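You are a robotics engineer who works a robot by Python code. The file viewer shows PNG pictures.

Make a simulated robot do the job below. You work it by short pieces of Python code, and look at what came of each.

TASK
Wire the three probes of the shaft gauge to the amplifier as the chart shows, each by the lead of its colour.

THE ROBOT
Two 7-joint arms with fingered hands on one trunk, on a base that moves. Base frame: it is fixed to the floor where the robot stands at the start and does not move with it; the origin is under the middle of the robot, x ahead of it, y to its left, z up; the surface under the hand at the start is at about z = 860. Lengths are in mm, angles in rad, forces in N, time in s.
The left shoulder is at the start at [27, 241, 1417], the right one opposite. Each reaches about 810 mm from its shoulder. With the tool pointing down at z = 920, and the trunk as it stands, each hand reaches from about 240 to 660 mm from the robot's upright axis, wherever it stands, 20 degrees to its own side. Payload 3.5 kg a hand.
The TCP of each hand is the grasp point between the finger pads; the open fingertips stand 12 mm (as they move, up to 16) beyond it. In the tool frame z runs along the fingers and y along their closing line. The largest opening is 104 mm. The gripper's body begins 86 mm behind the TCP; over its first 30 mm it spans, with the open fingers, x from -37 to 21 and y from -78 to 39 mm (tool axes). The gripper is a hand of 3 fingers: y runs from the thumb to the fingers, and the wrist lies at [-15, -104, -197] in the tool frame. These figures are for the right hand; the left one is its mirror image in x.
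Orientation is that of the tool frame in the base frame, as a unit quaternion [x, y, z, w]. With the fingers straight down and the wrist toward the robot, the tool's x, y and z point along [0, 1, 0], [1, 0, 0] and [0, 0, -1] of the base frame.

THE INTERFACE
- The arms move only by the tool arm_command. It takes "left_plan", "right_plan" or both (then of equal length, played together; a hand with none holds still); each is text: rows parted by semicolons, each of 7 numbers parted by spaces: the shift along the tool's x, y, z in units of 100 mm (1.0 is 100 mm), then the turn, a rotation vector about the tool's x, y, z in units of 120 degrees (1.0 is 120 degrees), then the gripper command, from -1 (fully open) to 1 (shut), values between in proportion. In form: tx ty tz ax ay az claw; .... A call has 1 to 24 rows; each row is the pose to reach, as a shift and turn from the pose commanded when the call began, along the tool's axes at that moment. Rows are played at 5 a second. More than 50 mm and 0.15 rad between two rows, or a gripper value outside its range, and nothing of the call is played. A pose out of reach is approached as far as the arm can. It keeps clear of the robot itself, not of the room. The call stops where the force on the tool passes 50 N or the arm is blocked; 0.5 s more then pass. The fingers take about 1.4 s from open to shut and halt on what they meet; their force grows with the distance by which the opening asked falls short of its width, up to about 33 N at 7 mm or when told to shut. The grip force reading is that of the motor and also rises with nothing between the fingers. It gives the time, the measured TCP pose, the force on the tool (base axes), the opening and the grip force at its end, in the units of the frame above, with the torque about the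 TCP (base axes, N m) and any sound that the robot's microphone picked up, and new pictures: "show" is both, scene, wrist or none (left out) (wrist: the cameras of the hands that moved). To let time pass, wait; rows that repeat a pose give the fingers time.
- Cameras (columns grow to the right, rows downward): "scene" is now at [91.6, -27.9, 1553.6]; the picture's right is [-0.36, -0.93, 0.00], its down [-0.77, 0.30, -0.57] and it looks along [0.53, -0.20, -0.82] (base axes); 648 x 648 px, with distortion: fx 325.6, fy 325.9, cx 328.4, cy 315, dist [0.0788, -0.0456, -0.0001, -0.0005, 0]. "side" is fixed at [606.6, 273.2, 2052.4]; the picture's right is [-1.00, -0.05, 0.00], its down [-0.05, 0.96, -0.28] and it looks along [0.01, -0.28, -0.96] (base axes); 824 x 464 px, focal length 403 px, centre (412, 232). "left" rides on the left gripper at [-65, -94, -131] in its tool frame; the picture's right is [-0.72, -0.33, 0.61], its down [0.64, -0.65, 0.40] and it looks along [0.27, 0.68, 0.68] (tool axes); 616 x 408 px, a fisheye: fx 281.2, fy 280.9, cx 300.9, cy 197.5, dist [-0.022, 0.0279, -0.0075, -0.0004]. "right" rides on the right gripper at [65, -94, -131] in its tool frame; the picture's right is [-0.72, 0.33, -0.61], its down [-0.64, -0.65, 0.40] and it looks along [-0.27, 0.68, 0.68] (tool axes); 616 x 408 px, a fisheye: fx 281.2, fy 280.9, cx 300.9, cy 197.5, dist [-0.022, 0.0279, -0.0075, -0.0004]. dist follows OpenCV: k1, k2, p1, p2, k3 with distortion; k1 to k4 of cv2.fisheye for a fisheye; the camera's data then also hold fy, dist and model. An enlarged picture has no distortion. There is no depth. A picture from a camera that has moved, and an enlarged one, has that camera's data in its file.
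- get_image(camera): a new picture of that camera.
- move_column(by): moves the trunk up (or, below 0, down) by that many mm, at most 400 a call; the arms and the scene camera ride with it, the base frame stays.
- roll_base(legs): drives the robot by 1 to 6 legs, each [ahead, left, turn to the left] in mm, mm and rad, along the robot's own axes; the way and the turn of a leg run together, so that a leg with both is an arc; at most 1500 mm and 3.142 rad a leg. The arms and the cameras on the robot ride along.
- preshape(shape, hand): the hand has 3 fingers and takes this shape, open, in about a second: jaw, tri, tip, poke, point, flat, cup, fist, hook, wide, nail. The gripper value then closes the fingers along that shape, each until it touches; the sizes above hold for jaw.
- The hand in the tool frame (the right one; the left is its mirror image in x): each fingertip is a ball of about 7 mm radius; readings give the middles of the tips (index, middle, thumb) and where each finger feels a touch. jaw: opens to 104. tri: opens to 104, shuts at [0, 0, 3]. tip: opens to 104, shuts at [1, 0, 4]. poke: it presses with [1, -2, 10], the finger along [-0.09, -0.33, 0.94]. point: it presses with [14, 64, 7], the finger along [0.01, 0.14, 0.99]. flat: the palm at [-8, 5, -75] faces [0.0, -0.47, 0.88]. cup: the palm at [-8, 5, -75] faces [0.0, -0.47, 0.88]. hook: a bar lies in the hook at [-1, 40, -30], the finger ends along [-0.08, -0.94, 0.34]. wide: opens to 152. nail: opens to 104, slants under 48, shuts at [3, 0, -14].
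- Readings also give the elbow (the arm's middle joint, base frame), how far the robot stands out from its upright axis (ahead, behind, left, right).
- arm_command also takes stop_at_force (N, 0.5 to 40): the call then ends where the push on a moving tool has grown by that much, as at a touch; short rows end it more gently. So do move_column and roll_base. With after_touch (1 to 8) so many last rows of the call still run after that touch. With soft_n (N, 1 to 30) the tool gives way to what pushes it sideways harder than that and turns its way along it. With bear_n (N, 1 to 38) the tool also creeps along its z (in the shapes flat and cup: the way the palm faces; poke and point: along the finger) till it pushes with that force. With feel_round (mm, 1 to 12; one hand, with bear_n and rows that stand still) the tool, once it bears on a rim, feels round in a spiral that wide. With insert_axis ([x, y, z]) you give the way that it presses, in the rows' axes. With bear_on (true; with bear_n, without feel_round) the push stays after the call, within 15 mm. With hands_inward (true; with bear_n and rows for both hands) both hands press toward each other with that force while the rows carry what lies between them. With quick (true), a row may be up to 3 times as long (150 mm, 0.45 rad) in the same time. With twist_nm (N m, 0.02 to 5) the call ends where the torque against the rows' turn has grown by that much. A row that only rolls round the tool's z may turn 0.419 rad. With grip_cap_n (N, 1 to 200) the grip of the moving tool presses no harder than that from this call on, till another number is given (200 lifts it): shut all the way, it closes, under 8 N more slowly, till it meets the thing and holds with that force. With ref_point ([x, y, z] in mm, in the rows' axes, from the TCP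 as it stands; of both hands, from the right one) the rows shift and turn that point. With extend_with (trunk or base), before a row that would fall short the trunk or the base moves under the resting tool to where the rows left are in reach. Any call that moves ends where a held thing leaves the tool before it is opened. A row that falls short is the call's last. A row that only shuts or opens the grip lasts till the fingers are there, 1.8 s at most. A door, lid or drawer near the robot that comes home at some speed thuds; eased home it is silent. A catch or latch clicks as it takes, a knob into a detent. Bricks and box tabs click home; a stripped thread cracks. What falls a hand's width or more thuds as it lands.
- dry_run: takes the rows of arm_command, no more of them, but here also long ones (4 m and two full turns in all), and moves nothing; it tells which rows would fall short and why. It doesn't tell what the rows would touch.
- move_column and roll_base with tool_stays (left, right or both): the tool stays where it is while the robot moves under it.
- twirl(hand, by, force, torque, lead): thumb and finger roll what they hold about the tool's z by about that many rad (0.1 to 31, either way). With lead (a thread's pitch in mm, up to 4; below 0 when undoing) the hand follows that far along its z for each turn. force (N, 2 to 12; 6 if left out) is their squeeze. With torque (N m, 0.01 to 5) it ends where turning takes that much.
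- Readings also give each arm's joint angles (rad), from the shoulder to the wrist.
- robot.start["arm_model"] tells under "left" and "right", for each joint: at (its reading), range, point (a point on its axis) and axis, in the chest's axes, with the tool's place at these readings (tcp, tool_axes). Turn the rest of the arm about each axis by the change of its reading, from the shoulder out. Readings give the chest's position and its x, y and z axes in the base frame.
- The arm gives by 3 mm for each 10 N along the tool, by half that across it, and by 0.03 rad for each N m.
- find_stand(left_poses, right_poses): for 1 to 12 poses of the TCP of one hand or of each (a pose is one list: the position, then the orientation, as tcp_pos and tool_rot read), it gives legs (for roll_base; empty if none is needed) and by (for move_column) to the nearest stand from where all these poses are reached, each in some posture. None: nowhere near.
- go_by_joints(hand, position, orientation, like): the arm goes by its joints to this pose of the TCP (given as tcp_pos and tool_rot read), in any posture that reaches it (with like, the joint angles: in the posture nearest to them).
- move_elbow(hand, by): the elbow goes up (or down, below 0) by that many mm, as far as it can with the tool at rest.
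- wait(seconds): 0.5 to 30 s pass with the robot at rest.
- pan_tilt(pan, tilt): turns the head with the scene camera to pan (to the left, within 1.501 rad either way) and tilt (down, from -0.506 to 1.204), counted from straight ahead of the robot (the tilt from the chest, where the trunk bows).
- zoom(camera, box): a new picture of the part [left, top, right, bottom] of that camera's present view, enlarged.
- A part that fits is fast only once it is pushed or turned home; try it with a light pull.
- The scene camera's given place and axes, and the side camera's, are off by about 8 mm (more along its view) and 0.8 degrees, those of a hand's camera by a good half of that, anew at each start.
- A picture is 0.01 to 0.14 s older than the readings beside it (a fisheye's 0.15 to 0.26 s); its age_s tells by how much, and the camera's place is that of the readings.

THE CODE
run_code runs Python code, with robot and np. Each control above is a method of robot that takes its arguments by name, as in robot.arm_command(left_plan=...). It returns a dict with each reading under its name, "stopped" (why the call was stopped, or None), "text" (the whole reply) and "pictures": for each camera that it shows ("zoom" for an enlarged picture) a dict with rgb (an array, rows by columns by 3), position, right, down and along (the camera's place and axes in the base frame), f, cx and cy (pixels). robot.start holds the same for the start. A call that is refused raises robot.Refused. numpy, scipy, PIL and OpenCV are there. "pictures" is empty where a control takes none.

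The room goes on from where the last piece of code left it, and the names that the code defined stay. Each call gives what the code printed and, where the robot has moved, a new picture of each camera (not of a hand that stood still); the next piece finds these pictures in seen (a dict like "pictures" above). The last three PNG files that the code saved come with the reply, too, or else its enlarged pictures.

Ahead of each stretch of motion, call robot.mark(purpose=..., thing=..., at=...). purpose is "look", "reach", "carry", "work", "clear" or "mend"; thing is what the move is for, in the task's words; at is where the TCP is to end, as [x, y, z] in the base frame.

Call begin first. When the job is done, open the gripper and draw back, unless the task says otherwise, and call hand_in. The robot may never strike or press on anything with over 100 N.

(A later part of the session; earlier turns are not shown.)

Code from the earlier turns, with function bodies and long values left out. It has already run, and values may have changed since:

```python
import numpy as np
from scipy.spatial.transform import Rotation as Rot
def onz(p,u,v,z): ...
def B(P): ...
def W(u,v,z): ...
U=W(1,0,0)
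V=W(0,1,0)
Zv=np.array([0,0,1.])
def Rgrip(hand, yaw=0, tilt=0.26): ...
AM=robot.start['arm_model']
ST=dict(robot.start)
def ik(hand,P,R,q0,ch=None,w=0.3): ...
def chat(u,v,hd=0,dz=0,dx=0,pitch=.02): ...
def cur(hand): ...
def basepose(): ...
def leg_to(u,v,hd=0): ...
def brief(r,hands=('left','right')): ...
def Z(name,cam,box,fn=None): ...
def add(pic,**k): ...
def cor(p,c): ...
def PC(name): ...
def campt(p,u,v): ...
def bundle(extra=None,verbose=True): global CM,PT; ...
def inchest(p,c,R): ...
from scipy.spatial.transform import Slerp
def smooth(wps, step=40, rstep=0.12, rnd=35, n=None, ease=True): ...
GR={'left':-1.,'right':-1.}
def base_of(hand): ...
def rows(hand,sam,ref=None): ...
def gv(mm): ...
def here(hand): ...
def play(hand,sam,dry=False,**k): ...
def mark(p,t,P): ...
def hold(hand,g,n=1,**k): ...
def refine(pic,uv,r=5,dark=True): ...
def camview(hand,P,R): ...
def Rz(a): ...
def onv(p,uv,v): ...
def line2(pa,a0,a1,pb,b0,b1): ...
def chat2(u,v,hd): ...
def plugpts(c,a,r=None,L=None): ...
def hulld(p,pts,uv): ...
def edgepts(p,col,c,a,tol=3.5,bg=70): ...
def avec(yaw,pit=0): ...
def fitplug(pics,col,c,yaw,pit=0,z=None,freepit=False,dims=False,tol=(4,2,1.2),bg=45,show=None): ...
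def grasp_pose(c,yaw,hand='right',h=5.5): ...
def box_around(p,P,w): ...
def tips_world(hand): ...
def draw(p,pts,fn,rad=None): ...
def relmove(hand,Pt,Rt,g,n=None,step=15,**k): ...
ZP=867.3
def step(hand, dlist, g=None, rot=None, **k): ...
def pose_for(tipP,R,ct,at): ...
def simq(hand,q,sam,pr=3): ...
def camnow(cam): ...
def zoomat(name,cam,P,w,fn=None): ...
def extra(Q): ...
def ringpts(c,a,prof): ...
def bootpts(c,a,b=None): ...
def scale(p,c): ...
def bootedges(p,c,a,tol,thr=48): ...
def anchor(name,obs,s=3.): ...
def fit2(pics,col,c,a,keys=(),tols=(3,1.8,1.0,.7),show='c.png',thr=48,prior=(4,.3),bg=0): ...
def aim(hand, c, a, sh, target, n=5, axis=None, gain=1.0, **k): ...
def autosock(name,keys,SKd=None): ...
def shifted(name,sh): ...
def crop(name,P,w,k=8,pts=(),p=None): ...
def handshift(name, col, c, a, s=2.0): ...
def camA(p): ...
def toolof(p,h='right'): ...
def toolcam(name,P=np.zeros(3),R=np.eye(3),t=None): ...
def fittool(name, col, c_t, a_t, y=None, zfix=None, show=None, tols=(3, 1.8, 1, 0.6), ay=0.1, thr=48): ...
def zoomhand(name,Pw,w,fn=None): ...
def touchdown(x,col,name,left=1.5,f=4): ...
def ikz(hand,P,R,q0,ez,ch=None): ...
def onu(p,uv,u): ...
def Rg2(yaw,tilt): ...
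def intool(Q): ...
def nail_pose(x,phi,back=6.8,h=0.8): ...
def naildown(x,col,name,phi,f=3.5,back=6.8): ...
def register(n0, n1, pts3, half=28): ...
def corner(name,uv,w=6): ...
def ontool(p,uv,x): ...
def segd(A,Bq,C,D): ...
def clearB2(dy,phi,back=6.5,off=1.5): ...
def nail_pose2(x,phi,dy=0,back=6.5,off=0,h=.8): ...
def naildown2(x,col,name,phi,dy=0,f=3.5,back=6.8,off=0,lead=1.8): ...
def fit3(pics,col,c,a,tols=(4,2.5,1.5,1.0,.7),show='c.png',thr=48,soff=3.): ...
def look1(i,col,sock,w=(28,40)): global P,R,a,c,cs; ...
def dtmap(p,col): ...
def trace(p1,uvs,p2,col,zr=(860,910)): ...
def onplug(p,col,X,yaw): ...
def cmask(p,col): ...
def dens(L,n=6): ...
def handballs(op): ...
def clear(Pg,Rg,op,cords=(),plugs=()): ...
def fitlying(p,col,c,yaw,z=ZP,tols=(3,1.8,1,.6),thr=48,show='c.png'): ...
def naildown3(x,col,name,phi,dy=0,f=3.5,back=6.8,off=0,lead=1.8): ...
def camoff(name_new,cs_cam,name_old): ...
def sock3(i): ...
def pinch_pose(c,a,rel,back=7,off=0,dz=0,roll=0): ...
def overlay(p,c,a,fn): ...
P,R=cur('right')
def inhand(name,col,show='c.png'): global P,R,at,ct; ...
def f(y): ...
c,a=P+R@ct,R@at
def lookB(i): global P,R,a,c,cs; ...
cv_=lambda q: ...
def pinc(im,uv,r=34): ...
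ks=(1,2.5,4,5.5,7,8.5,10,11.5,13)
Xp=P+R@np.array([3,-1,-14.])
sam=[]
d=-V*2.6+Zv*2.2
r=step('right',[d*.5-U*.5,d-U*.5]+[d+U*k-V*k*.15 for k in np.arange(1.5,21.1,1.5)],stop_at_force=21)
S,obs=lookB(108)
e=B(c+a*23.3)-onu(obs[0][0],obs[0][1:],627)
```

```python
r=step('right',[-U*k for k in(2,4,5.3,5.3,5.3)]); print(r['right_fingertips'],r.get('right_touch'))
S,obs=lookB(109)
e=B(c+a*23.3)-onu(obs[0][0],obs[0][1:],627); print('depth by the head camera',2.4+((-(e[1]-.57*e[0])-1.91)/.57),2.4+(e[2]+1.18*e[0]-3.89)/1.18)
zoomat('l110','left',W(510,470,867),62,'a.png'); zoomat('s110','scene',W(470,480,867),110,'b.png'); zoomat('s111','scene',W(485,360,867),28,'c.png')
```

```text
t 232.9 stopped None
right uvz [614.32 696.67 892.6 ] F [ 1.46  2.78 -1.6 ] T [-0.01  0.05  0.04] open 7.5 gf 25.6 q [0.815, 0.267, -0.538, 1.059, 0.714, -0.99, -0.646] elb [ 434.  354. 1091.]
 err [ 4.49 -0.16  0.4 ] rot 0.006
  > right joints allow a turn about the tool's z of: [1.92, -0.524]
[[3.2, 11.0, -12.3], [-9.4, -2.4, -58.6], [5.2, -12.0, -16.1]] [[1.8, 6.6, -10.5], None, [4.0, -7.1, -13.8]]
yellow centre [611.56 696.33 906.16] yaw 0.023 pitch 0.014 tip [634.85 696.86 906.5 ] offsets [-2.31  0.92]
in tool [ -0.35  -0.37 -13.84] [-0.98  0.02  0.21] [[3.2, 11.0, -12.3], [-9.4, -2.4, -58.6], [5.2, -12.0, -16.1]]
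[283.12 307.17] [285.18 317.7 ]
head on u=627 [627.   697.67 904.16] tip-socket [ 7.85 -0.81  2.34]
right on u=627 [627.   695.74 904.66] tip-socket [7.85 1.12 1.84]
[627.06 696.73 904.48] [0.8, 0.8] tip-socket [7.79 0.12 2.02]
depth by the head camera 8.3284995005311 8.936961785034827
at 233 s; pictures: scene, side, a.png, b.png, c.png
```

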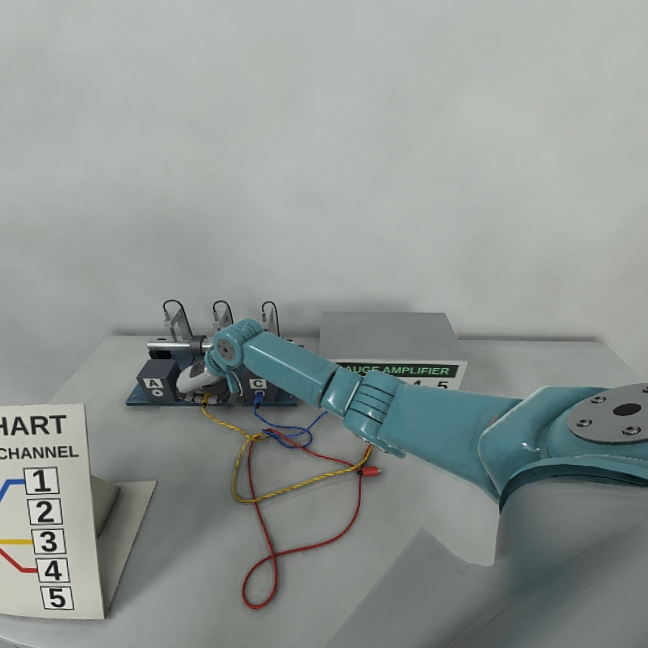

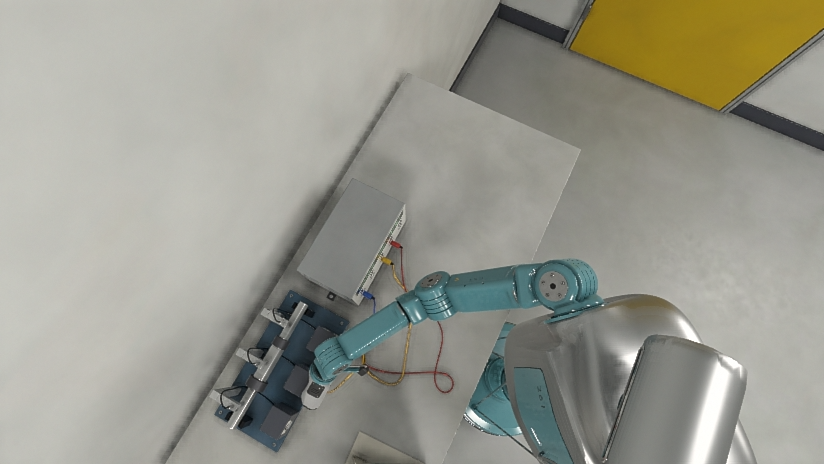

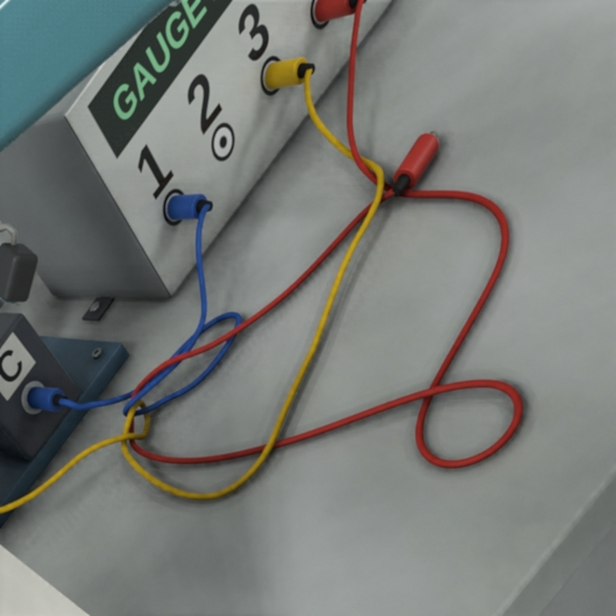

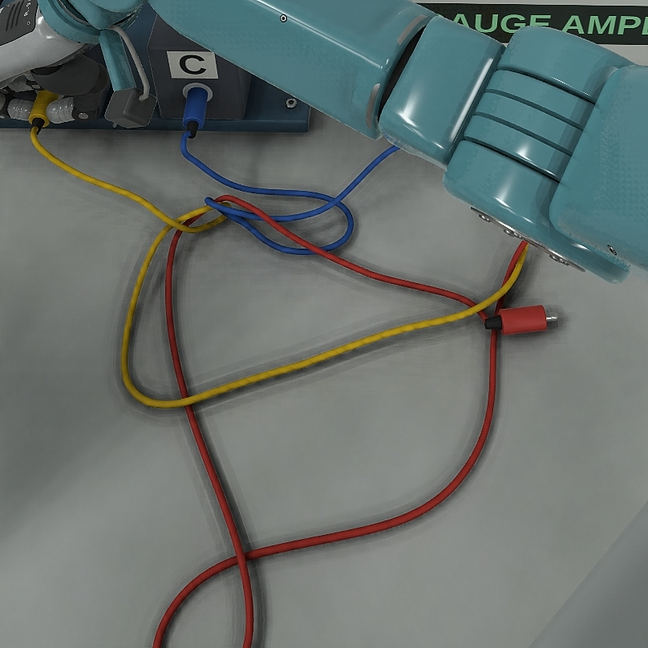

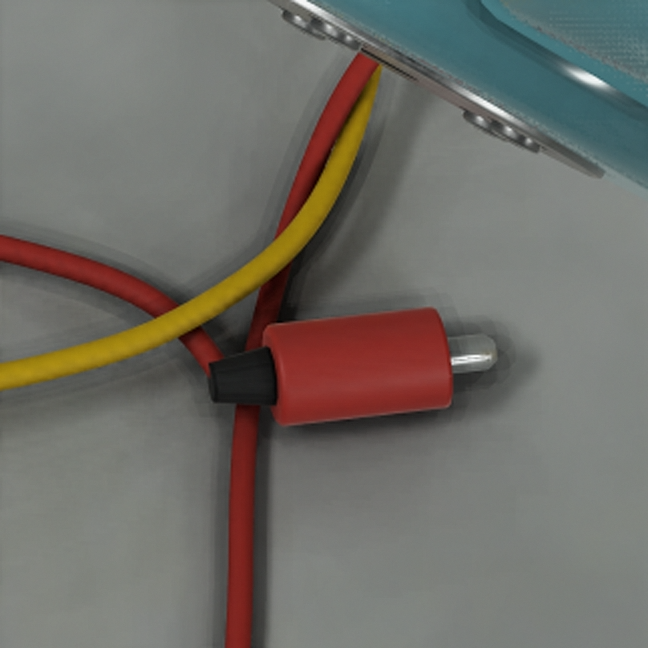

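```python
ps=PC('s111'); X0=onz(ps,362,367,ZP); xR2=fitplug([ps],'red',X0,-1.45,z=ZP+.3,tol=(3,2,1.2))
zoomat('l111','left',W(495,360,868),20,'a.png'); pl=PC('l111'); xl=fitplug([pl],'red',xR2[:3],xR2[3],z=ZP+.3,tol=(6,3,1.5),show='b.png'); pl_=dict(pl,position=pl['position']+xR2[:3]-xl[:3])
a=avec(xR2[3]); l=np.cross(Zv,a); X=xR2[:3]
cy=trace(ps,[(60,362),(130,340),(190,315),(245,280),(295,232),(335,172),(360,115)],pl_,'yellow',(860,890))
cr=trace(ps,[(365,72),(325,125),(297,200),(268,300),(243,450),(238,560)],pl_,'red',(860,885))
for C in(cy,cr): print(np.c_[(C-X)@a,(C-X)@l,C[:,2]].round(1).tolist())
```

```text
red uvz [479.73 355.71 867.6 ] yaw -1.44 pit 0.0 r,L [ 7.33 28.6 ] n [245] rms 0.06
red uvz [481.86 352.22 867.6 ] yaw -1.459 pit 0.0 r,L [ 7.33 28.6 ] n [202] rms 0.06
yellow (np.int64(61), np.int64(363)) [476.6 403.8 872.2] 8.2
yellow (np.int64(132), np.int64(342)) [480.9 392.1 871.2] 8.3
yellow (np.int64(189), np.int64(315)) [478.4 383.8 883.8] 8.8
yellow (np.int64(246), np.int64(280)) [491.7 373.1 871.5] 8.5
yellow (np.int64(299), np.int64(233)) [501.7 363.4 868.8] 9.5
yellow (np.int64(335), np.int64(173)) [512.9 356.5 868.5] 9.6
yellow (np.int64(360), np.int64(115)) [523.4 351.4 869. ] 5.1
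red (np.int64(361), np.int64(68)) [530.  350.9 872.5] 8.3
red (np.int64(328), np.int64(127)) [520.9 357.1 869.2] 9.4
red (np.int64(298), np.int64(194)) [509.8 362.8 867. ] 9.7
red (np.int64(267), np.int64(305)) [491.9 369.1 863.8] 6.6
red (np.int64(244), np.int64(450)) [456.2 376.5 884.8] 27.4
red (np.int64(240), np.int64(560)) [451.  376.  861.8] 10.0
[[-48.1, 3.1, 872.2], [-36.0, 5.9, 871.2], [-28.0, 2.4, 883.8], [-15.6, 14.1, 871.5], [-4.8, 22.8, 868.8], [3.6, 32.9, 868.5], [10.0, 42.7, 869.0]]
[[11.3, 49.2, 872.5], [4.0, 41.0, 869.2], [-3.1, 30.8, 867.0], [-11.6, 13.8, 863.8], [-23.7, -20.6, 884.8], [-23.8, -25.8, 861.8]]
at 233 s; pictures: a.png, b.png
```

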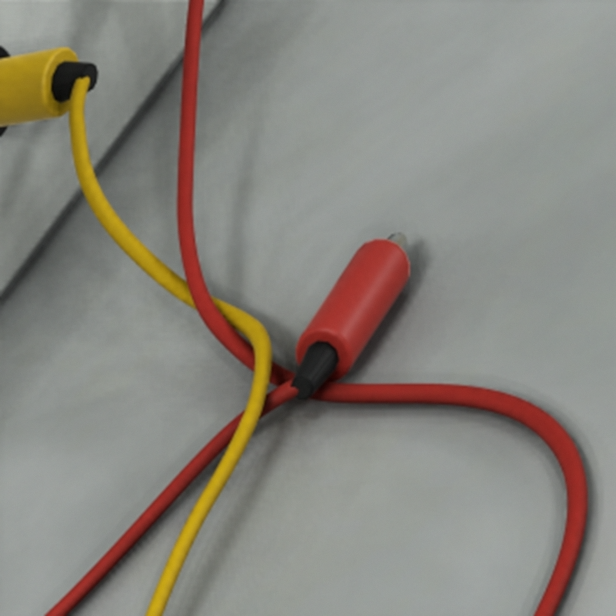

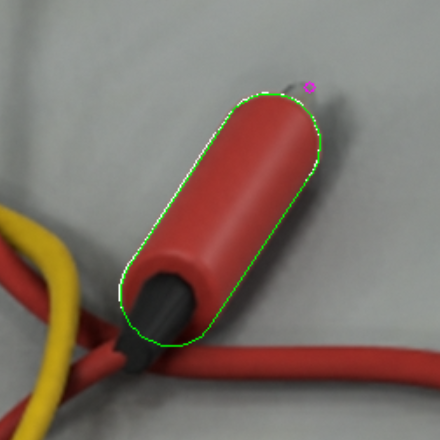

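```python
P,R=cur('right')
mark('work','yellow plug in probe B: light pull',P-U*1.4)
r=step('right',[-U*.7+V*.4,-U*1.4+V*.8,-U*1.4+V*.8,-U*1.4+V*.8]); print(B(r['right_mean force']))
Z('r112','right',[245,195,365,315],'a.png'); zoomat('s112','scene',W(610,690,900),36,'b.png');
```

```text
t 233.8 stopped None
right uvz [613.79 696.63 892.5 ] F [ 5.56  0.39 -1.8 ] T [-0.03  0.12  0.01] open 7.4 gf 24.9 q [0.813, 0.267, -0.538, 1.065, 0.709, -0.99, -0.641] elb [ 432.  355. 1091.]
 err [ 0.86 -0.83 -0.1 ] rot 0.002
  > right joints allow a turn about the tool's z of: [1.92, -0.524]
[ 5.24  1.6  -0.53]
at 234 s; pictures: scene, side, a.png, b.png
```

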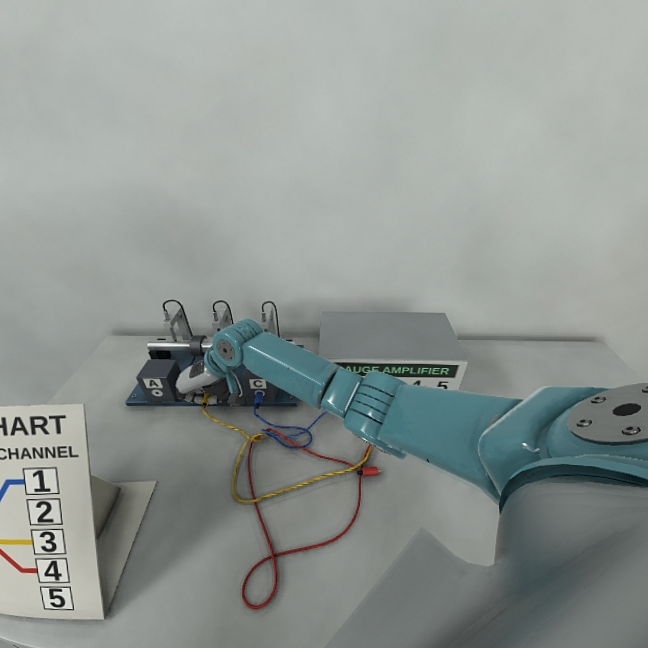

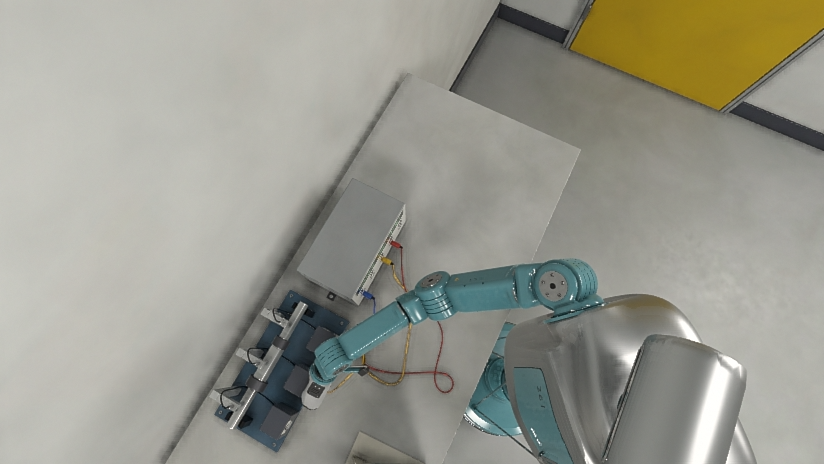

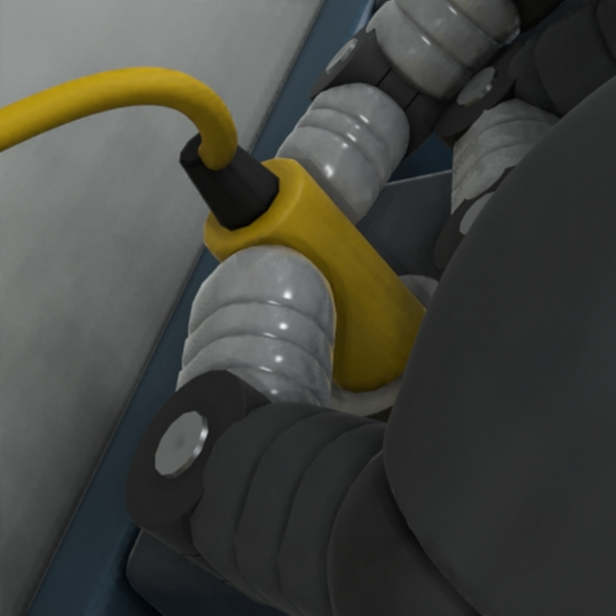

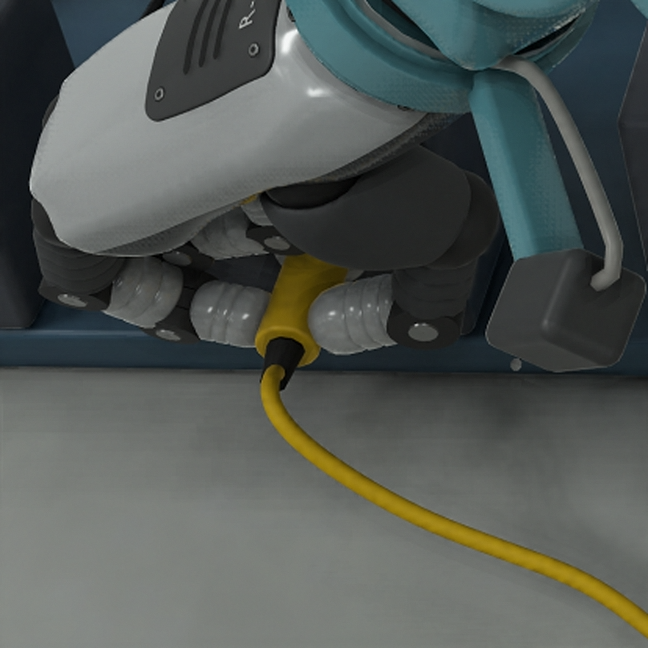

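```python
P,R=cur('right')
mark('clear','yellow plug in probe B',P-U*8+Zv*28)
g=gv(23)
r=step('right',[U*1.2,U*1.2],g=[g,g])
print(r['right_fingertips'],r.get('right_touch'))
Z('r113','right',[245,195,365,315],'a.png');
print(xR2, B(xR2[:3]))
# reach check for the pick
for dy in (0,.4,.8):
  for phi in (.1,.28):
    Pg,Rg=nail_pose2(xR2,phi,dy,7,0); P,R=cur('right')
    sam=smooth([(P,R,g),(P+Zv*40-U*30,R,g),(Pg+Zv*70,Rg,g),(Pg,Rg,g)])
    print(dy,phi,len(sam)); q=simq('right',np.array(ST['right_joint angles']),sam,pr=100)
print(AM['right']['range'])
```

```text
t 234.7 stopped None
right uvz [611.58 696.15 891.8 ] F [-0.75  0.42 -0.4 ] T [-0.03 -0.04  0.  ] open 14.9 gf 0.0 q [0.813, 0.265, -0.539, 1.059, 0.71, -0.99, -0.642] elb [ 431.  359. 1093.]
 err [-3.4  -0.48 -0.7 ] rot 0.002
  > right joints allow a turn about the tool's z of: [1.92, -0.524]
[[3.0, 14.9, -12.8], [-9.4, -2.4, -58.6], [5.0, -15.6, -14.8]] None
[585.27 118.83 867.6   -1.44   0.     7.33  28.6 ] [479.73 355.71 867.6 ]
0 0.1 18
    [603. 696. 904.] [ 0.79  0.28 -0.54  1.15  0.68 -1.04 -0.58] 0.0 [ 433.  351. 1089.]
    [480. 360. 854.] [-0.38  0.3  -0.05  2.27 -0.28 -1.41  0.8 ] 0.0 [ 215.  124. 1020.]
0 0.28 18
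    [603. 696. 904.] [ 0.8   0.28 -0.54  1.15  0.68 -1.04 -0.58] 0.0 [ 433.  351. 1089.]
    [481. 357. 855.] [-0.27  0.37 -0.21  2.22 -0.41 -1.61  0.82] 0.0 [ 249.  134. 1016.]
0.4 0.1 14
    [602. 696. 904.] [ 0.79  0.28 -0.54  1.15  0.68 -1.04 -0.58] 0.0 [ 433.  351. 1089.]
    [482. 360. 854.] [-0.48  0.4   0.06  2.29  0.01 -1.16  0.45] 0.0 [ 222.   88. 1041.]
0.4 0.28 14
    [602. 696. 904.] [ 0.79  0.28 -0.54  1.15  0.68 -1.04 -0.58] 0.0 [ 433.  351. 1089.]
    [483. 358. 855.] [-0.41  0.47 -0.12  2.28 -0.22 -1.3   0.55] 0.0 [ 246.   90. 1039.]
0.8 0.1 14
    [602. 696. 904.] [ 0.79  0.28 -0.54  1.15  0.68 -1.04 -0.58] 0.0 [ 433.  351. 1089.]
    [482. 362. 854.] [-0.53  0.54  0.14  2.24  0.39 -0.98  0.05] 0.0 [ 248.   57. 1064.]
0.8 0.28 14
    [602. 696. 904.] [ 0.79  0.28 -0.54  1.15  0.68 -1.04 -0.58] 0.0 [ 433.  351. 1089.]
    [484. 360. 855.] [-0.52  0.56  0.    2.28  0.08 -1.01  0.18] 0.0 [ 252.   57. 1065.]
[[-1.15192, 2.96706], [-0.40143, 2.56563], [-2.56563, 2.56563], [0.03491, 2.51327], [-2.86234, 2.86234], [-2.00713, 2.00713], [-3.00197, 3.00197]]
at 235 s; pictures: scene, right, side, a.png
```

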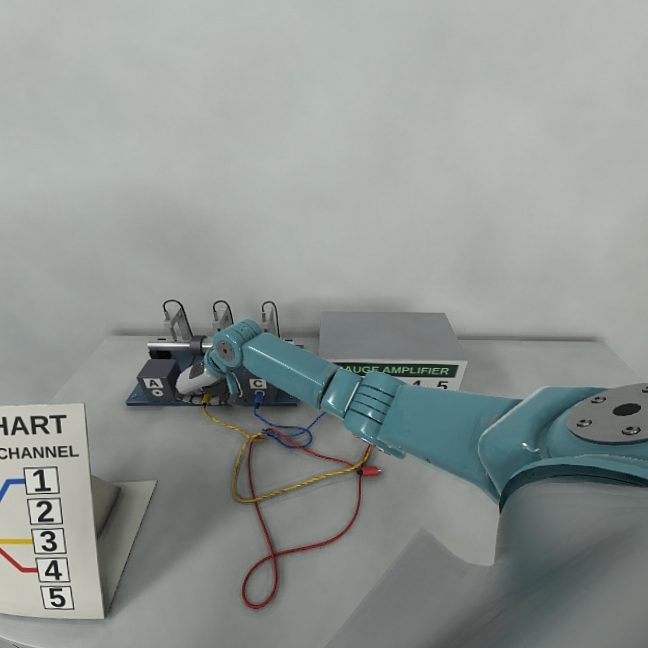

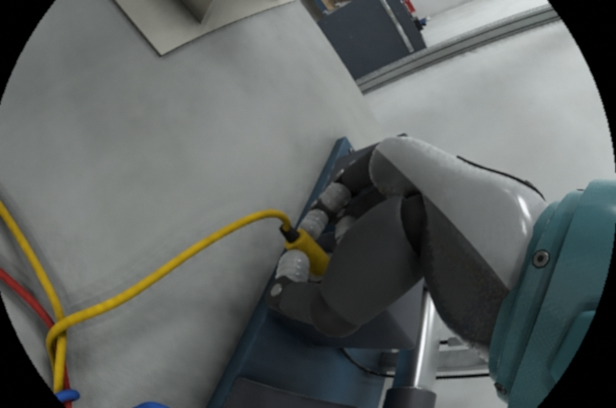

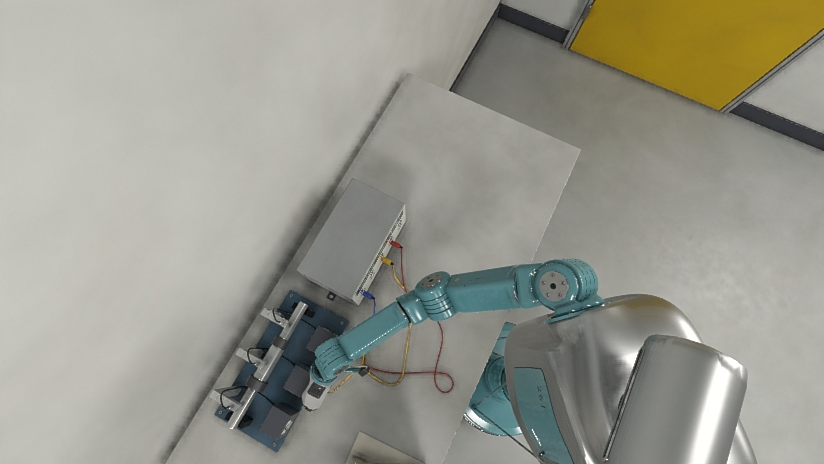

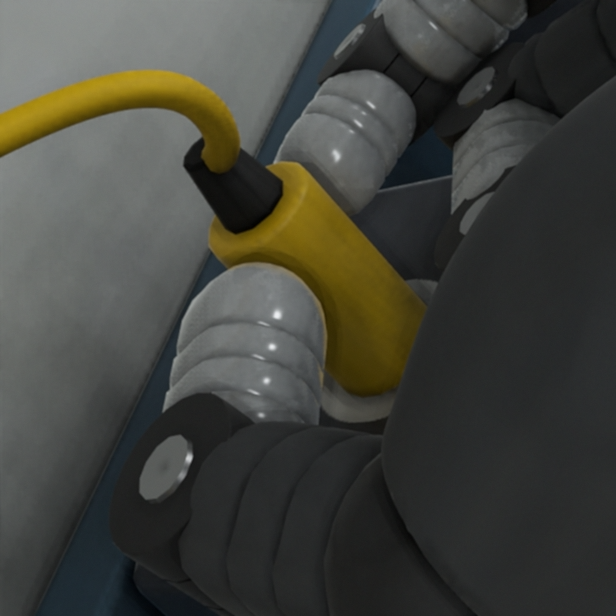

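```python
P,R=cur('right'); g=gv(24)
Pg,Rg=nail_pose2(xR2,.28,.3,7,0)
mark('reach','red plug for probe A',Pg+Zv*58)
sam=[(P+Zv*3,R,g),(P+Zv*12-U*3,R,g)]+smooth([(P+Zv*12-U*3,R,g),(P+Zv*45-U*18,R,g),(W(540,600,965),Slerp([0,1],Rot.from_matrix([R,Rg]))(.3).as_matrix(),g),(Pg+Zv*75+V*40,Rg,g),(Pg+Zv*58,Rg,g)],rnd=22)
print(len(sam)); r=play('right',sam)
print(r['right_fingertips'])
P,R=cur('right')
pr=zoomhand('r114',xR2[:3],60,'a.png'); zoomat('s114','scene',xR2[:3],30,'b.png'); zoomat('l114','left',xR2[:3],30,'c.png');
```

```text
16
t 238.4 stopped None
right uvz [483.13 357.7  912.  ] F [0.36 0.17 0.2 ] T [0.   0.01 0.  ] open 24.8 gf 0.0 q [-0.319, 0.595, -0.166, 2.445, -0.162, -1.59, 0.681] elb [ 291.   88. 1045.]
 err [ 0.85 -0.27 -1.17] rot 0.01
  > right joints allow a turn about the tool's z of: [1.222, -4.887]
[[1.6, 18.9, -14.3], [-8.8, -3.4, -47.1], [2.2, -20.2, -14.8]]
at 238 s; pictures: scene, right, side, a.png, b.png, c.png
```

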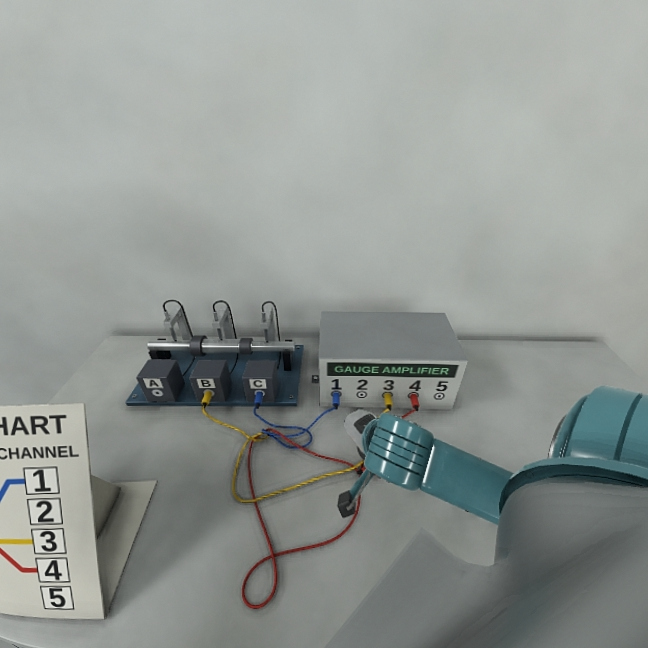

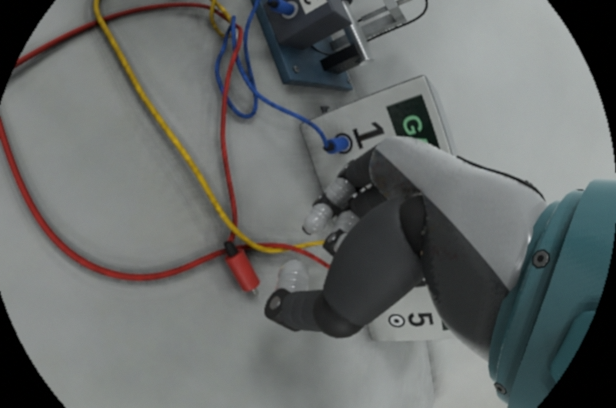

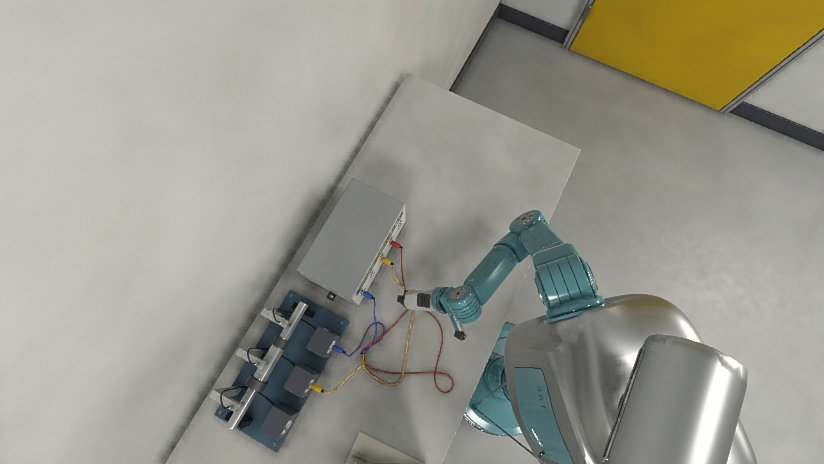

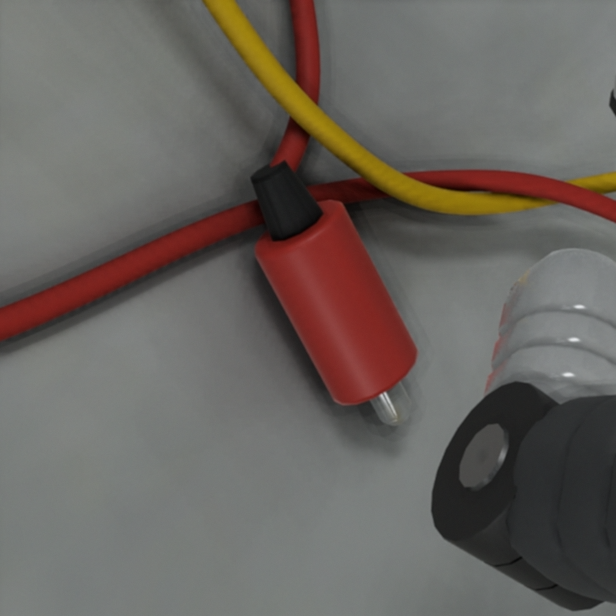

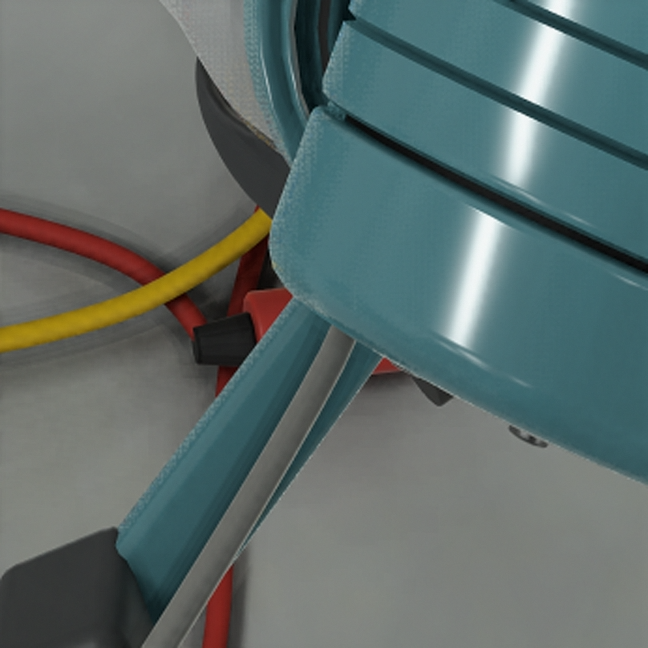

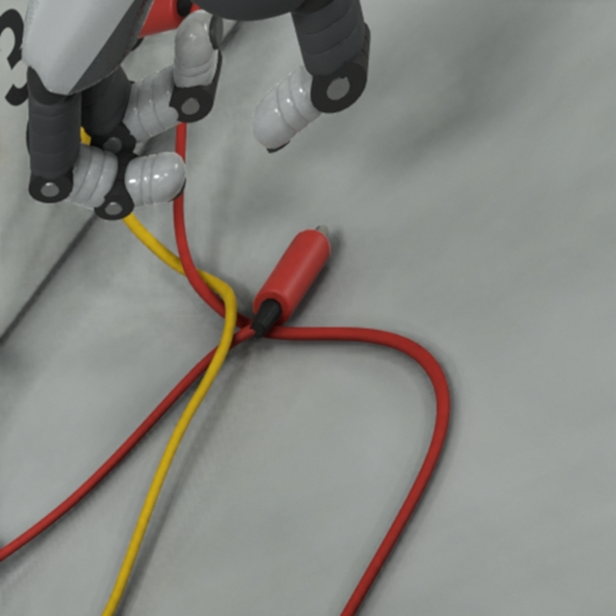

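```python
P,R=cur('right'); pr=toolcam('r114',P,R)
x=fitlying(pr,'red',xR2[:3],xR2[3],z=867.8,tols=(5,3,1.8,1,.6),show='a.png')
c,a,cs=fit3([pr,PC('l114')],'red',x[:3],avec(x[3]),tols=(5,3.5,2.2,1.5,1,.7),thr=40,show='c.png')
print(B(c),B(a),np.arctan2(a@V,a@U))
```

```text
red [477.54 353.12 867.8 ] yaw -1.439
red centre [476.67 353.55 868.93] yaw -1.432 pitch -0.011 tip [479.89 330.48 868.67] offsets [ 2.8  -2.42]
[476.67 353.55 868.93] [ 0.14 -0.99 -0.01] -1.432426899595261
at 238 s; pictures: a.png, c.png
```

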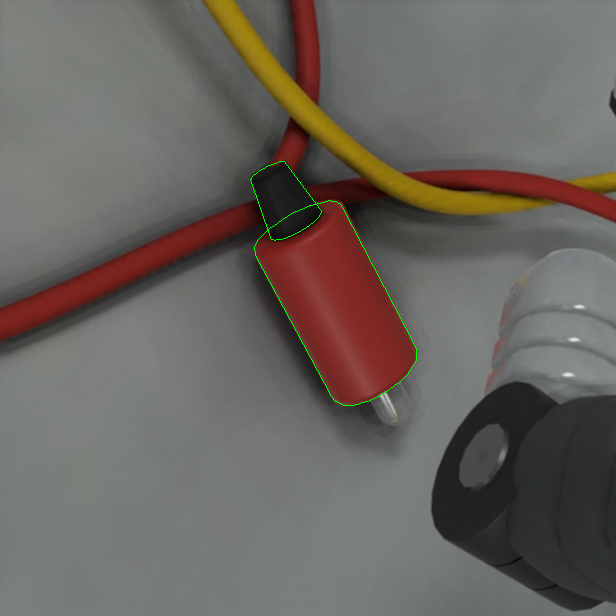

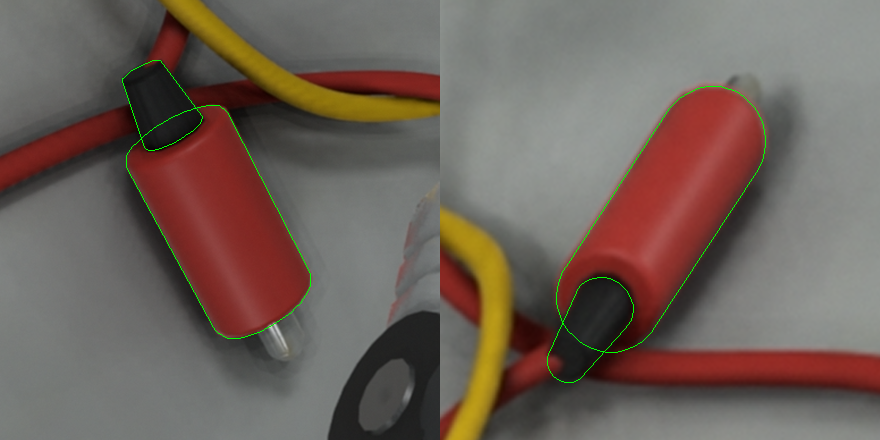

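```python
xR2=x.copy(); c0=x[:3]; a0=avec(x[3]); l0=np.cross(Zv,a0)
pl=dict(cs[1]); pl['position']=pl['position']+(c0-c); 
Y=trace(pr,[(225,20),(262,68),(300,106),(345,146),(390,180),(430,198),(470,207),(510,206),(600,184)],pl,'yellow',zr=(861,885))
Rr=trace(pr,[(20,320),(90,284),(160,250),(220,224),(345,191),(430,180),(480,180),(530,186),(590,206)],pl,'red',zr=(861,880))
pc=lambda X:np.c_[(X-c0)@a0,(X-c0)@l0,X[:,2]].round(1)
print(pc(Y)); print(pc(Rr))
print(pc(np.array([onz(pr,*q,862.3) for q in [(20,320),(90,284),(160,250),(220,224),(345,191)]])))
```

```text
yellow (np.int64(230), np.int64(18)) [474.  400.6 873.2] 5.7
yellow (np.int64(264), np.int64(65)) [479.2 391.8 870. ] 5.3
yellow (np.int64(299), np.int64(106)) [475.8 385.1 878.2] 6.0
yellow (np.int64(343), np.int64(146)) [485.6 375.3 872.8] 5.9
yellow (np.int64(389), np.int64(180)) [493.3 366.2 871.2] 6.0
yellow (np.int64(430), np.int64(198)) [501.8 359.1 869.8] 6.9
yellow (np.int64(470), np.int64(203)) [510.5 354.1 869.5] 6.3
yellow (np.int64(502), np.int64(203)) [517.6 350.7 870. ] 4.3
yellow (np.int64(604), np.int64(183)) [542.7 342.7 873.8] 5.6
red (np.int64(18), np.int64(317)) [434.5 374.9 862.8] 6.9
red (np.int64(91), np.int64(285)) [444.9 373.8 862.8] 7.0
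red (np.int64(160), np.int64(252)) [456.4 372.9 862.2] 7.0
red (np.int64(220), np.int64(226)) [455.  375.8 879.8] 9.9
red (np.int64(345), np.int64(191)) [490.9 366.3 863. ] 6.1
red (np.int64(438), np.int64(178)) [506.9 360.8 868. ] 6.4
red (np.int64(482), np.int64(180)) [515.4 356.3 869.5] 6.2
red (np.int64(528), np.int64(184)) [523.5 351.5 872.2] 5.6
red (np.int64(592), np.int64(202)) [533.6 342.6 876.8] 5.2
[[-47.5   2.7 873.2]
 [-38.1   6.8 870. ]
 [-31.9   2.5 878.2]
 [-20.9  10.9 872.8]
 [-10.9  17.3 871.2]
 [ -2.8  24.8 869.8]
 [  3.4  32.8 869.5]
 [  7.7  39.4 870. ]
 [ 18.9  63.3 873.8]]
[[-27.3 -39.8 862.8]
 [-24.8 -29.6 862.8]
 [-22.3 -18.3 862.2]
 [-25.5 -19.3 879.8]
 [-11.3  15.  863. ]
 [ -3.7  30.1 868. ]
 [  1.8  37.9 869.5]
 [  7.6  45.3 872.2]
 [ 17.8  54.2 876.8]]
[[-26.6 -39.6 862.3]
 [-24.8 -29.4 862.3]
 [-22.6 -18.2 862.3]
 [-20.1  -7.8 862.3]
 [-11.   15.6 862.3]]
at 238 s; pictures: none, as the robot has not moved
```

```python
fw=lambda L:dens(np.array([c0*[1,1,0]+a0*p[0]+l0*p[1]+Zv*p[2] for p in L]),8)
CR=fw([(-27,-40,862.3),(-24.8,-29.5,862.3),(-22.5,-18.2,862.3),(-20,-7.8,862.3),(-16,4,862.3),(-11.3,15,863),(-7.5,23,865),(-3.7,30,868),(1.8,38,869.5),(7.6,45,872),(17.8,54,877)])
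CY=fw([(-47,2.7,873),(-38,5,873),(-30,7,873),(-20.9,10.9,872.8),(-10.9,17.3,871.2),(-2.8,24.8,869.8),(3.4,32.8,869.5),(7.7,39.4,870),(18.9,63,874)])
def pose3(dy,back,roll,phi,off,op):
    Rg=Rgrip('right',x[3]+dy,phi); ah=avec(x[3]+dy); Rg=Rot.from_rotvec(ah*roll).as_matrix()@Rg
    H=handballs(op); tips=H[[0,15]]; mid=tips[:,:3].mean(0)
    Pg=c0-a0*back-np.cross(Zv,ah)*off-Rg@mid
    X=Pg+H[:,:3]@Rg.T; Pg=Pg+Zv*(860-(X[:,2]-H[:,3]).min())
    return Pg,Rg
print(handballs(24.8)[[0,15,30]])
for op in (20,23):
 for roll in (0,.08,.16):
  for dy in (0,-.2,-.35,-.5,-.65):
    s=''
    for back in (7,5,3,0):
        off=(op-14.66/np.cos(dy)**1)/2-1.2-(14*(1/np.cos(dy)-1))
        Pg,Rg=pose3(dy,back,roll,.28,max(off,0),op); o=clear(Pg,Rg,op,[('y',CY),('r',CR)],[('p',c0,a0)])
        s+='  b%d y%5.1f r%5.1f p%4.1f'%(back,o['y'],o['r'],o['p'])
    print(op,roll,dy,s)
```

```text
[[  2.5  -20.9  -15.     7.  ]
 [  3.    19.88 -14.     7.  ]
 [ -9.    -3.   -47.11   7.  ]]
20 0 0   b7 y -6.8 r -6.8 p 2.0  b5 y -7.8 r -7.6 p 2.0  b3 y -8.6 r -8.3 p 2.0  b0 y -9.4 r -9.0 p 2.1
20 0 -0.2   b7 y -8.5 r -9.0 p 2.2  b5 y -9.8 r -8.5 p 2.1  b3 y -9.7 r -7.3 p 2.2  b0 y -9.2 r -5.2 p 2.2
20 0 -0.35   b7 y-10.1 r -6.5 p 2.4  b5 y -9.1 r -5.0 p 2.4  b3 y -7.6 r -4.1 p 2.4  b0 y -5.3 r -2.4 p 2.3
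20 0 -0.5   b7 y -6.1 r -2.4 p 1.4  b5 y -4.5 r -1.1 p 1.4  b3 y -3.1 r -0.1 p 1.4  b0 y -1.0 r  0.8 p 1.4
20 0 -0.65   b7 y -1.2 r -2.4 p 0.0  b5 y  0.3 r -1.2 p-0.1  b3 y  1.8 r -0.2 p 0.0  b0 y  4.2 r  1.5 p-0.1
20 0.08 0   b7 y -8.8 r -4.6 p 2.0  b5 y -8.4 r -5.3 p 2.0  b3 y -9.1 r -5.8 p 2.0  b0 y -8.1 r -6.1 p 2.1
20 0.08 -0.2   b7 y -9.0 r -6.1 p 2.2  b5 y -8.1 r -5.9 p 2.1  b3 y -7.7 r -5.3 p 2.2  b0 y -6.9 r -3.7 p 2.2
20 0.08 -0.35   b7 y -7.6 r -4.8 p 2.4  b5 y -6.9 r -3.6 p 2.4  b3 y -6.0 r -2.3 p 2.4  b0 y -4.1 r -0.4 p 2.3
20 0.08 -0.5   b7 y -4.9 r -1.9 p 1.4  b5 y -3.6 r -0.7 p 1.4  b3 y -2.1 r  0.3 p 1.4  b0 y  0.2 r  1.9 p 1.4
20 0.08 -0.65   b7 y -0.6 r -3.3 p 0.0  b5 y  0.9 r -2.4 p-0.1  b3 y  2.5 r -1.4 p 0.0  b0 y  5.0 r -0.1 p-0.1
20 0.16 0   b7 y -7.4 r -1.3 p 2.3  b5 y -6.6 r -1.8 p 2.3  b3 y -5.8 r -2.1 p 2.3  b0 y -5.0 r -2.0 p 2.4
20 0.16 -0.2   b7 y -5.7 r -2.2 p 2.5  b5 y -5.1 r -2.0 p 2.4  b3 y -4.3 r -1.7 p 2.5  b0 y -3.2 r -0.7 p 2.4
20 0.16 -0.35   b7 y -4.4 r -1.4 p 2.6  b5 y -3.5 r -0.7 p 2.4  b3 y -2.6 r  0.2 p 2.4  b0 y -1.3 r  1.9 p 2.4
20 0.16 -0.5   b7 y -2.0 r -2.2 p 1.7  b5 y -0.9 r -1.4 p 1.6  b3 y  0.2 r -0.5 p 1.3  b0 y  2.1 r  0.7 p 1.3
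20 0.16 -0.65   b7 y  1.3 r -3.4 p 0.4  b5 y  2.7 r -2.8 p 0.3  b3 y  4.0 r -2.0 p 0.3  b0 y  6.2 r -1.0 p-0.2
23 0 0   b7 y -6.8 r -6.7 p 2.2  b5 y -7.8 r -7.6 p 2.2  b3 y -8.6 r -8.2 p 2.2  b0 y -9.6 r -8.9 p 2.3
23 0 -0.2   b7 y -8.5 r -8.9 p 2.4  b5 y -9.8 r -8.4 p 2.3  b3 y -9.8 r -7.1 p 2.4  b0 y -9.0 r -5.1 p 2.3
23 0 -0.35   b7 y-10.0 r -6.4 p 2.5  b5 y -9.0 r -4.9 p 2.5  b3 y -7.5 r -4.0 p 2.5  b0 y -5.2 r -2.3 p 2.5
23 0 -0.5   b7 y -6.2 r -2.7 p 2.8  b5 y -4.6 r -1.5 p 2.9  b3 y -3.2 r -0.6 p 2.8  b0 y -1.1 r  0.3 p 2.8
23 0 -0.65   b7 y -1.2 r -2.7 p 1.3  b5 y  0.3 r -1.6 p 1.2  b3 y  1.9 r -0.5 p 1.3  b0 y  4.3 r  1.2 p 1.3
23 0.08 0   b7 y -9.0 r -4.3 p 2.2  b5 y -8.3 r -5.0 p 2.2  b3 y -8.8 r -5.5 p 2.2  b0 y -7.9 r -5.8 p 2.3
23 0.08 -0.2   b7 y -8.8 r -5.8 p 2.4  b5 y -7.9 r -5.7 p 2.3  b3 y -7.5 r -5.0 p 2.4  b0 y -6.7 r -3.4 p 2.3
23 0.08 -0.35   b7 y -7.3 r -4.6 p 2.5  b5 y -6.7 r -3.4 p 2.5  b3 y -5.8 r -2.1 p 2.5  b0 y -3.9 r -0.1 p 2.5
23 0.08 -0.5   b7 y -4.9 r -2.1 p 2.8  b5 y -3.6 r -1.0 p 2.9  b3 y -2.1 r  0.0 p 2.8  b0 y  0.2 r  1.6 p 2.8
23 0.08 -0.65   b7 y -0.5 r -3.6 p 1.3  b5 y  1.1 r -2.7 p 1.3  b3 y  2.7 r -1.8 p 1.3  b0 y  5.1 r -0.5 p 1.3
23 0.16 0   b7 y -6.9 r -0.9 p 2.6  b5 y -6.2 r -1.3 p 2.6  b3 y -5.3 r -1.6 p 2.6  b0 y -4.6 r -1.5 p 2.6
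23 0.16 -0.2   b7 y -5.3 r -1.7 p 2.7  b5 y -4.7 r -1.5 p 2.6  b3 y -3.9 r -1.2 p 2.7  b0 y -2.8 r -0.2 p 2.7
23 0.16 -0.35   b7 y -4.0 r -0.9 p 2.9  b5 y -3.1 r -0.2 p 2.9  b3 y -2.2 r  0.6 p 2.9  b0 y -0.9 r  2.3 p 2.9
23 0.16 -0.5   b7 y -1.8 r -2.4 p 3.2  b5 y -0.7 r -1.6 p 3.1  b3 y  0.4 r -0.7 p 2.8  b0 y  2.2 r  0.6 p 2.7
23 0.16 -0.65   b7 y  1.6 r -3.6 p 1.7  b5 y  2.9 r -3.0 p 1.7  b3 y  4.3 r -2.2 p 1.7  b0 y  6.5 r -1.2 p 1.2
at 238 s; pictures: none, as the robot has not moved
```

```python
DY,BK,RO,PH,OP=-.22,6.5,.14,.26,22
Pg,Rg=pose3(DY,BK,RO,PH,1.5,OP); print(B(Pg),clear(Pg,Rg,OP,[('y',CY),('r',CR)],[('p',c0,a0)]))
H=handballs(OP); X=Pg+H[:,:3]@Rg.T; print(pc(X[[0,4,15,19]]))
P,R=cur('right'); g=gv(OP-.8)
sam=smooth([(P,R,GR['right']),(Pg+Zv*36,Rg,g),(Pg+Zv*22,Rg,g)],rnd=10)
print(len(sam)); q=simq('right',np.array(ST['right_joint angles']),sam+[(Pg,Rg,g)],pr=2)
play('right',sam,dry=True);
```

```text
[477.12 353.12 856.  ] {'y': -6.0, 'r': -2.8, 'p': 2.9, 'amp': 99.8, 'table': 0.0}
[[-10.8 -19.8 867. ]
 [-18.  -37.9 873.9]
 [ -2.8  16.9 871.2]
 [ -1.5  31.2 876.4]]
7
    [483. 357. 910.] [-0.32  0.57 -0.18  2.44 -0.21 -1.61  0.71] 0.0 [ 286.   91. 1044.]
    [480. 356. 903.] [-0.29  0.47 -0.24  2.39 -0.4  -1.68  0.81] 0.0 [ 267.  114. 1027.]
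    [478. 354. 895.] [-0.25  0.36 -0.28  2.32 -0.58 -1.76  0.94] 0.0 [ 250.  140. 1013.]
    [477. 353. 878.] [-0.25  0.33 -0.29  2.25 -0.63 -1.75  1.01] 0.0 [ 242.  147. 1010.]
    [477. 353. 856.] [-0.27  0.32 -0.3   2.18 -0.64 -1.68  1.07] 0.0 [ 239.  145. 1010.]
every row is in reach
right fingertips at the last pose, as now bent (base frame): [[599.0, 114.0, 894.0], [574.0, 126.0, 925.0], [566.0, 134.0, 889.0]]
at 238 s; pictures: scene, side
```

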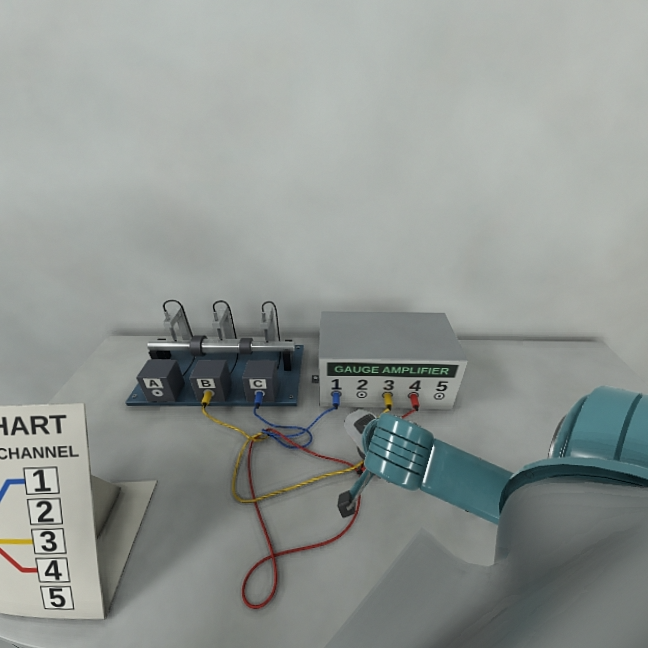

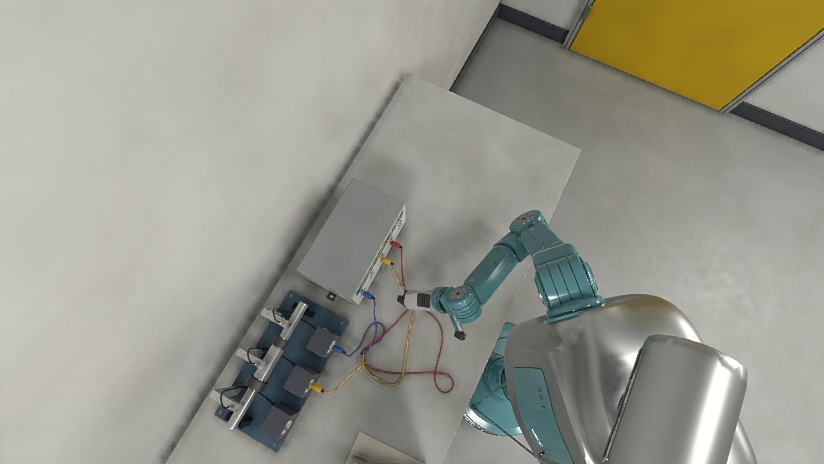

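```python
P,R=cur('right'); g=gv(20.8)
mark('reach','red plug for probe A',Pg)
sam=smooth([(P,R,g),(Pg+Zv*36,Rg,g),(Pg+Zv*21,Rg,g)],rnd=10)
r=play('right',sam); print(r['right_fingertips'])
P,R=cur('right'); pr=zoomhand('r115',c0+l0*5,62,'b.png'); zoomat('l115','left',c0,26,'c.png')
x=fitlying(pr,'red',x[:3],x[3],z=867.8,tols=(5,3,1.8,1,.6),show='a.png')
```

```text
t 240.2 stopped None
right uvz [477.95 351.3  877.  ] F [-0.09 -0.04 -0.6 ] T [ 0.01 -0.   -0.02] open 20.5 gf 0.0 q [-0.253, 0.321, -0.286, 2.246, -0.634, -1.742, 1.018] elb [ 242.  145. 1010.]
 err [ 0.84 -1.82 -0.  ] rot 0.011
  > right joints allow a turn about the tool's z of: [0.873, -5.585]
[[3.1, 16.7, -13.1], [-8.8, -3.4, -47.1], [1.3, -18.1, -14.6]]
red [477.72 355.85 867.8 ] yaw -1.443
at 240 s; pictures: scene, right, side, b.png, c.png, a.png
```

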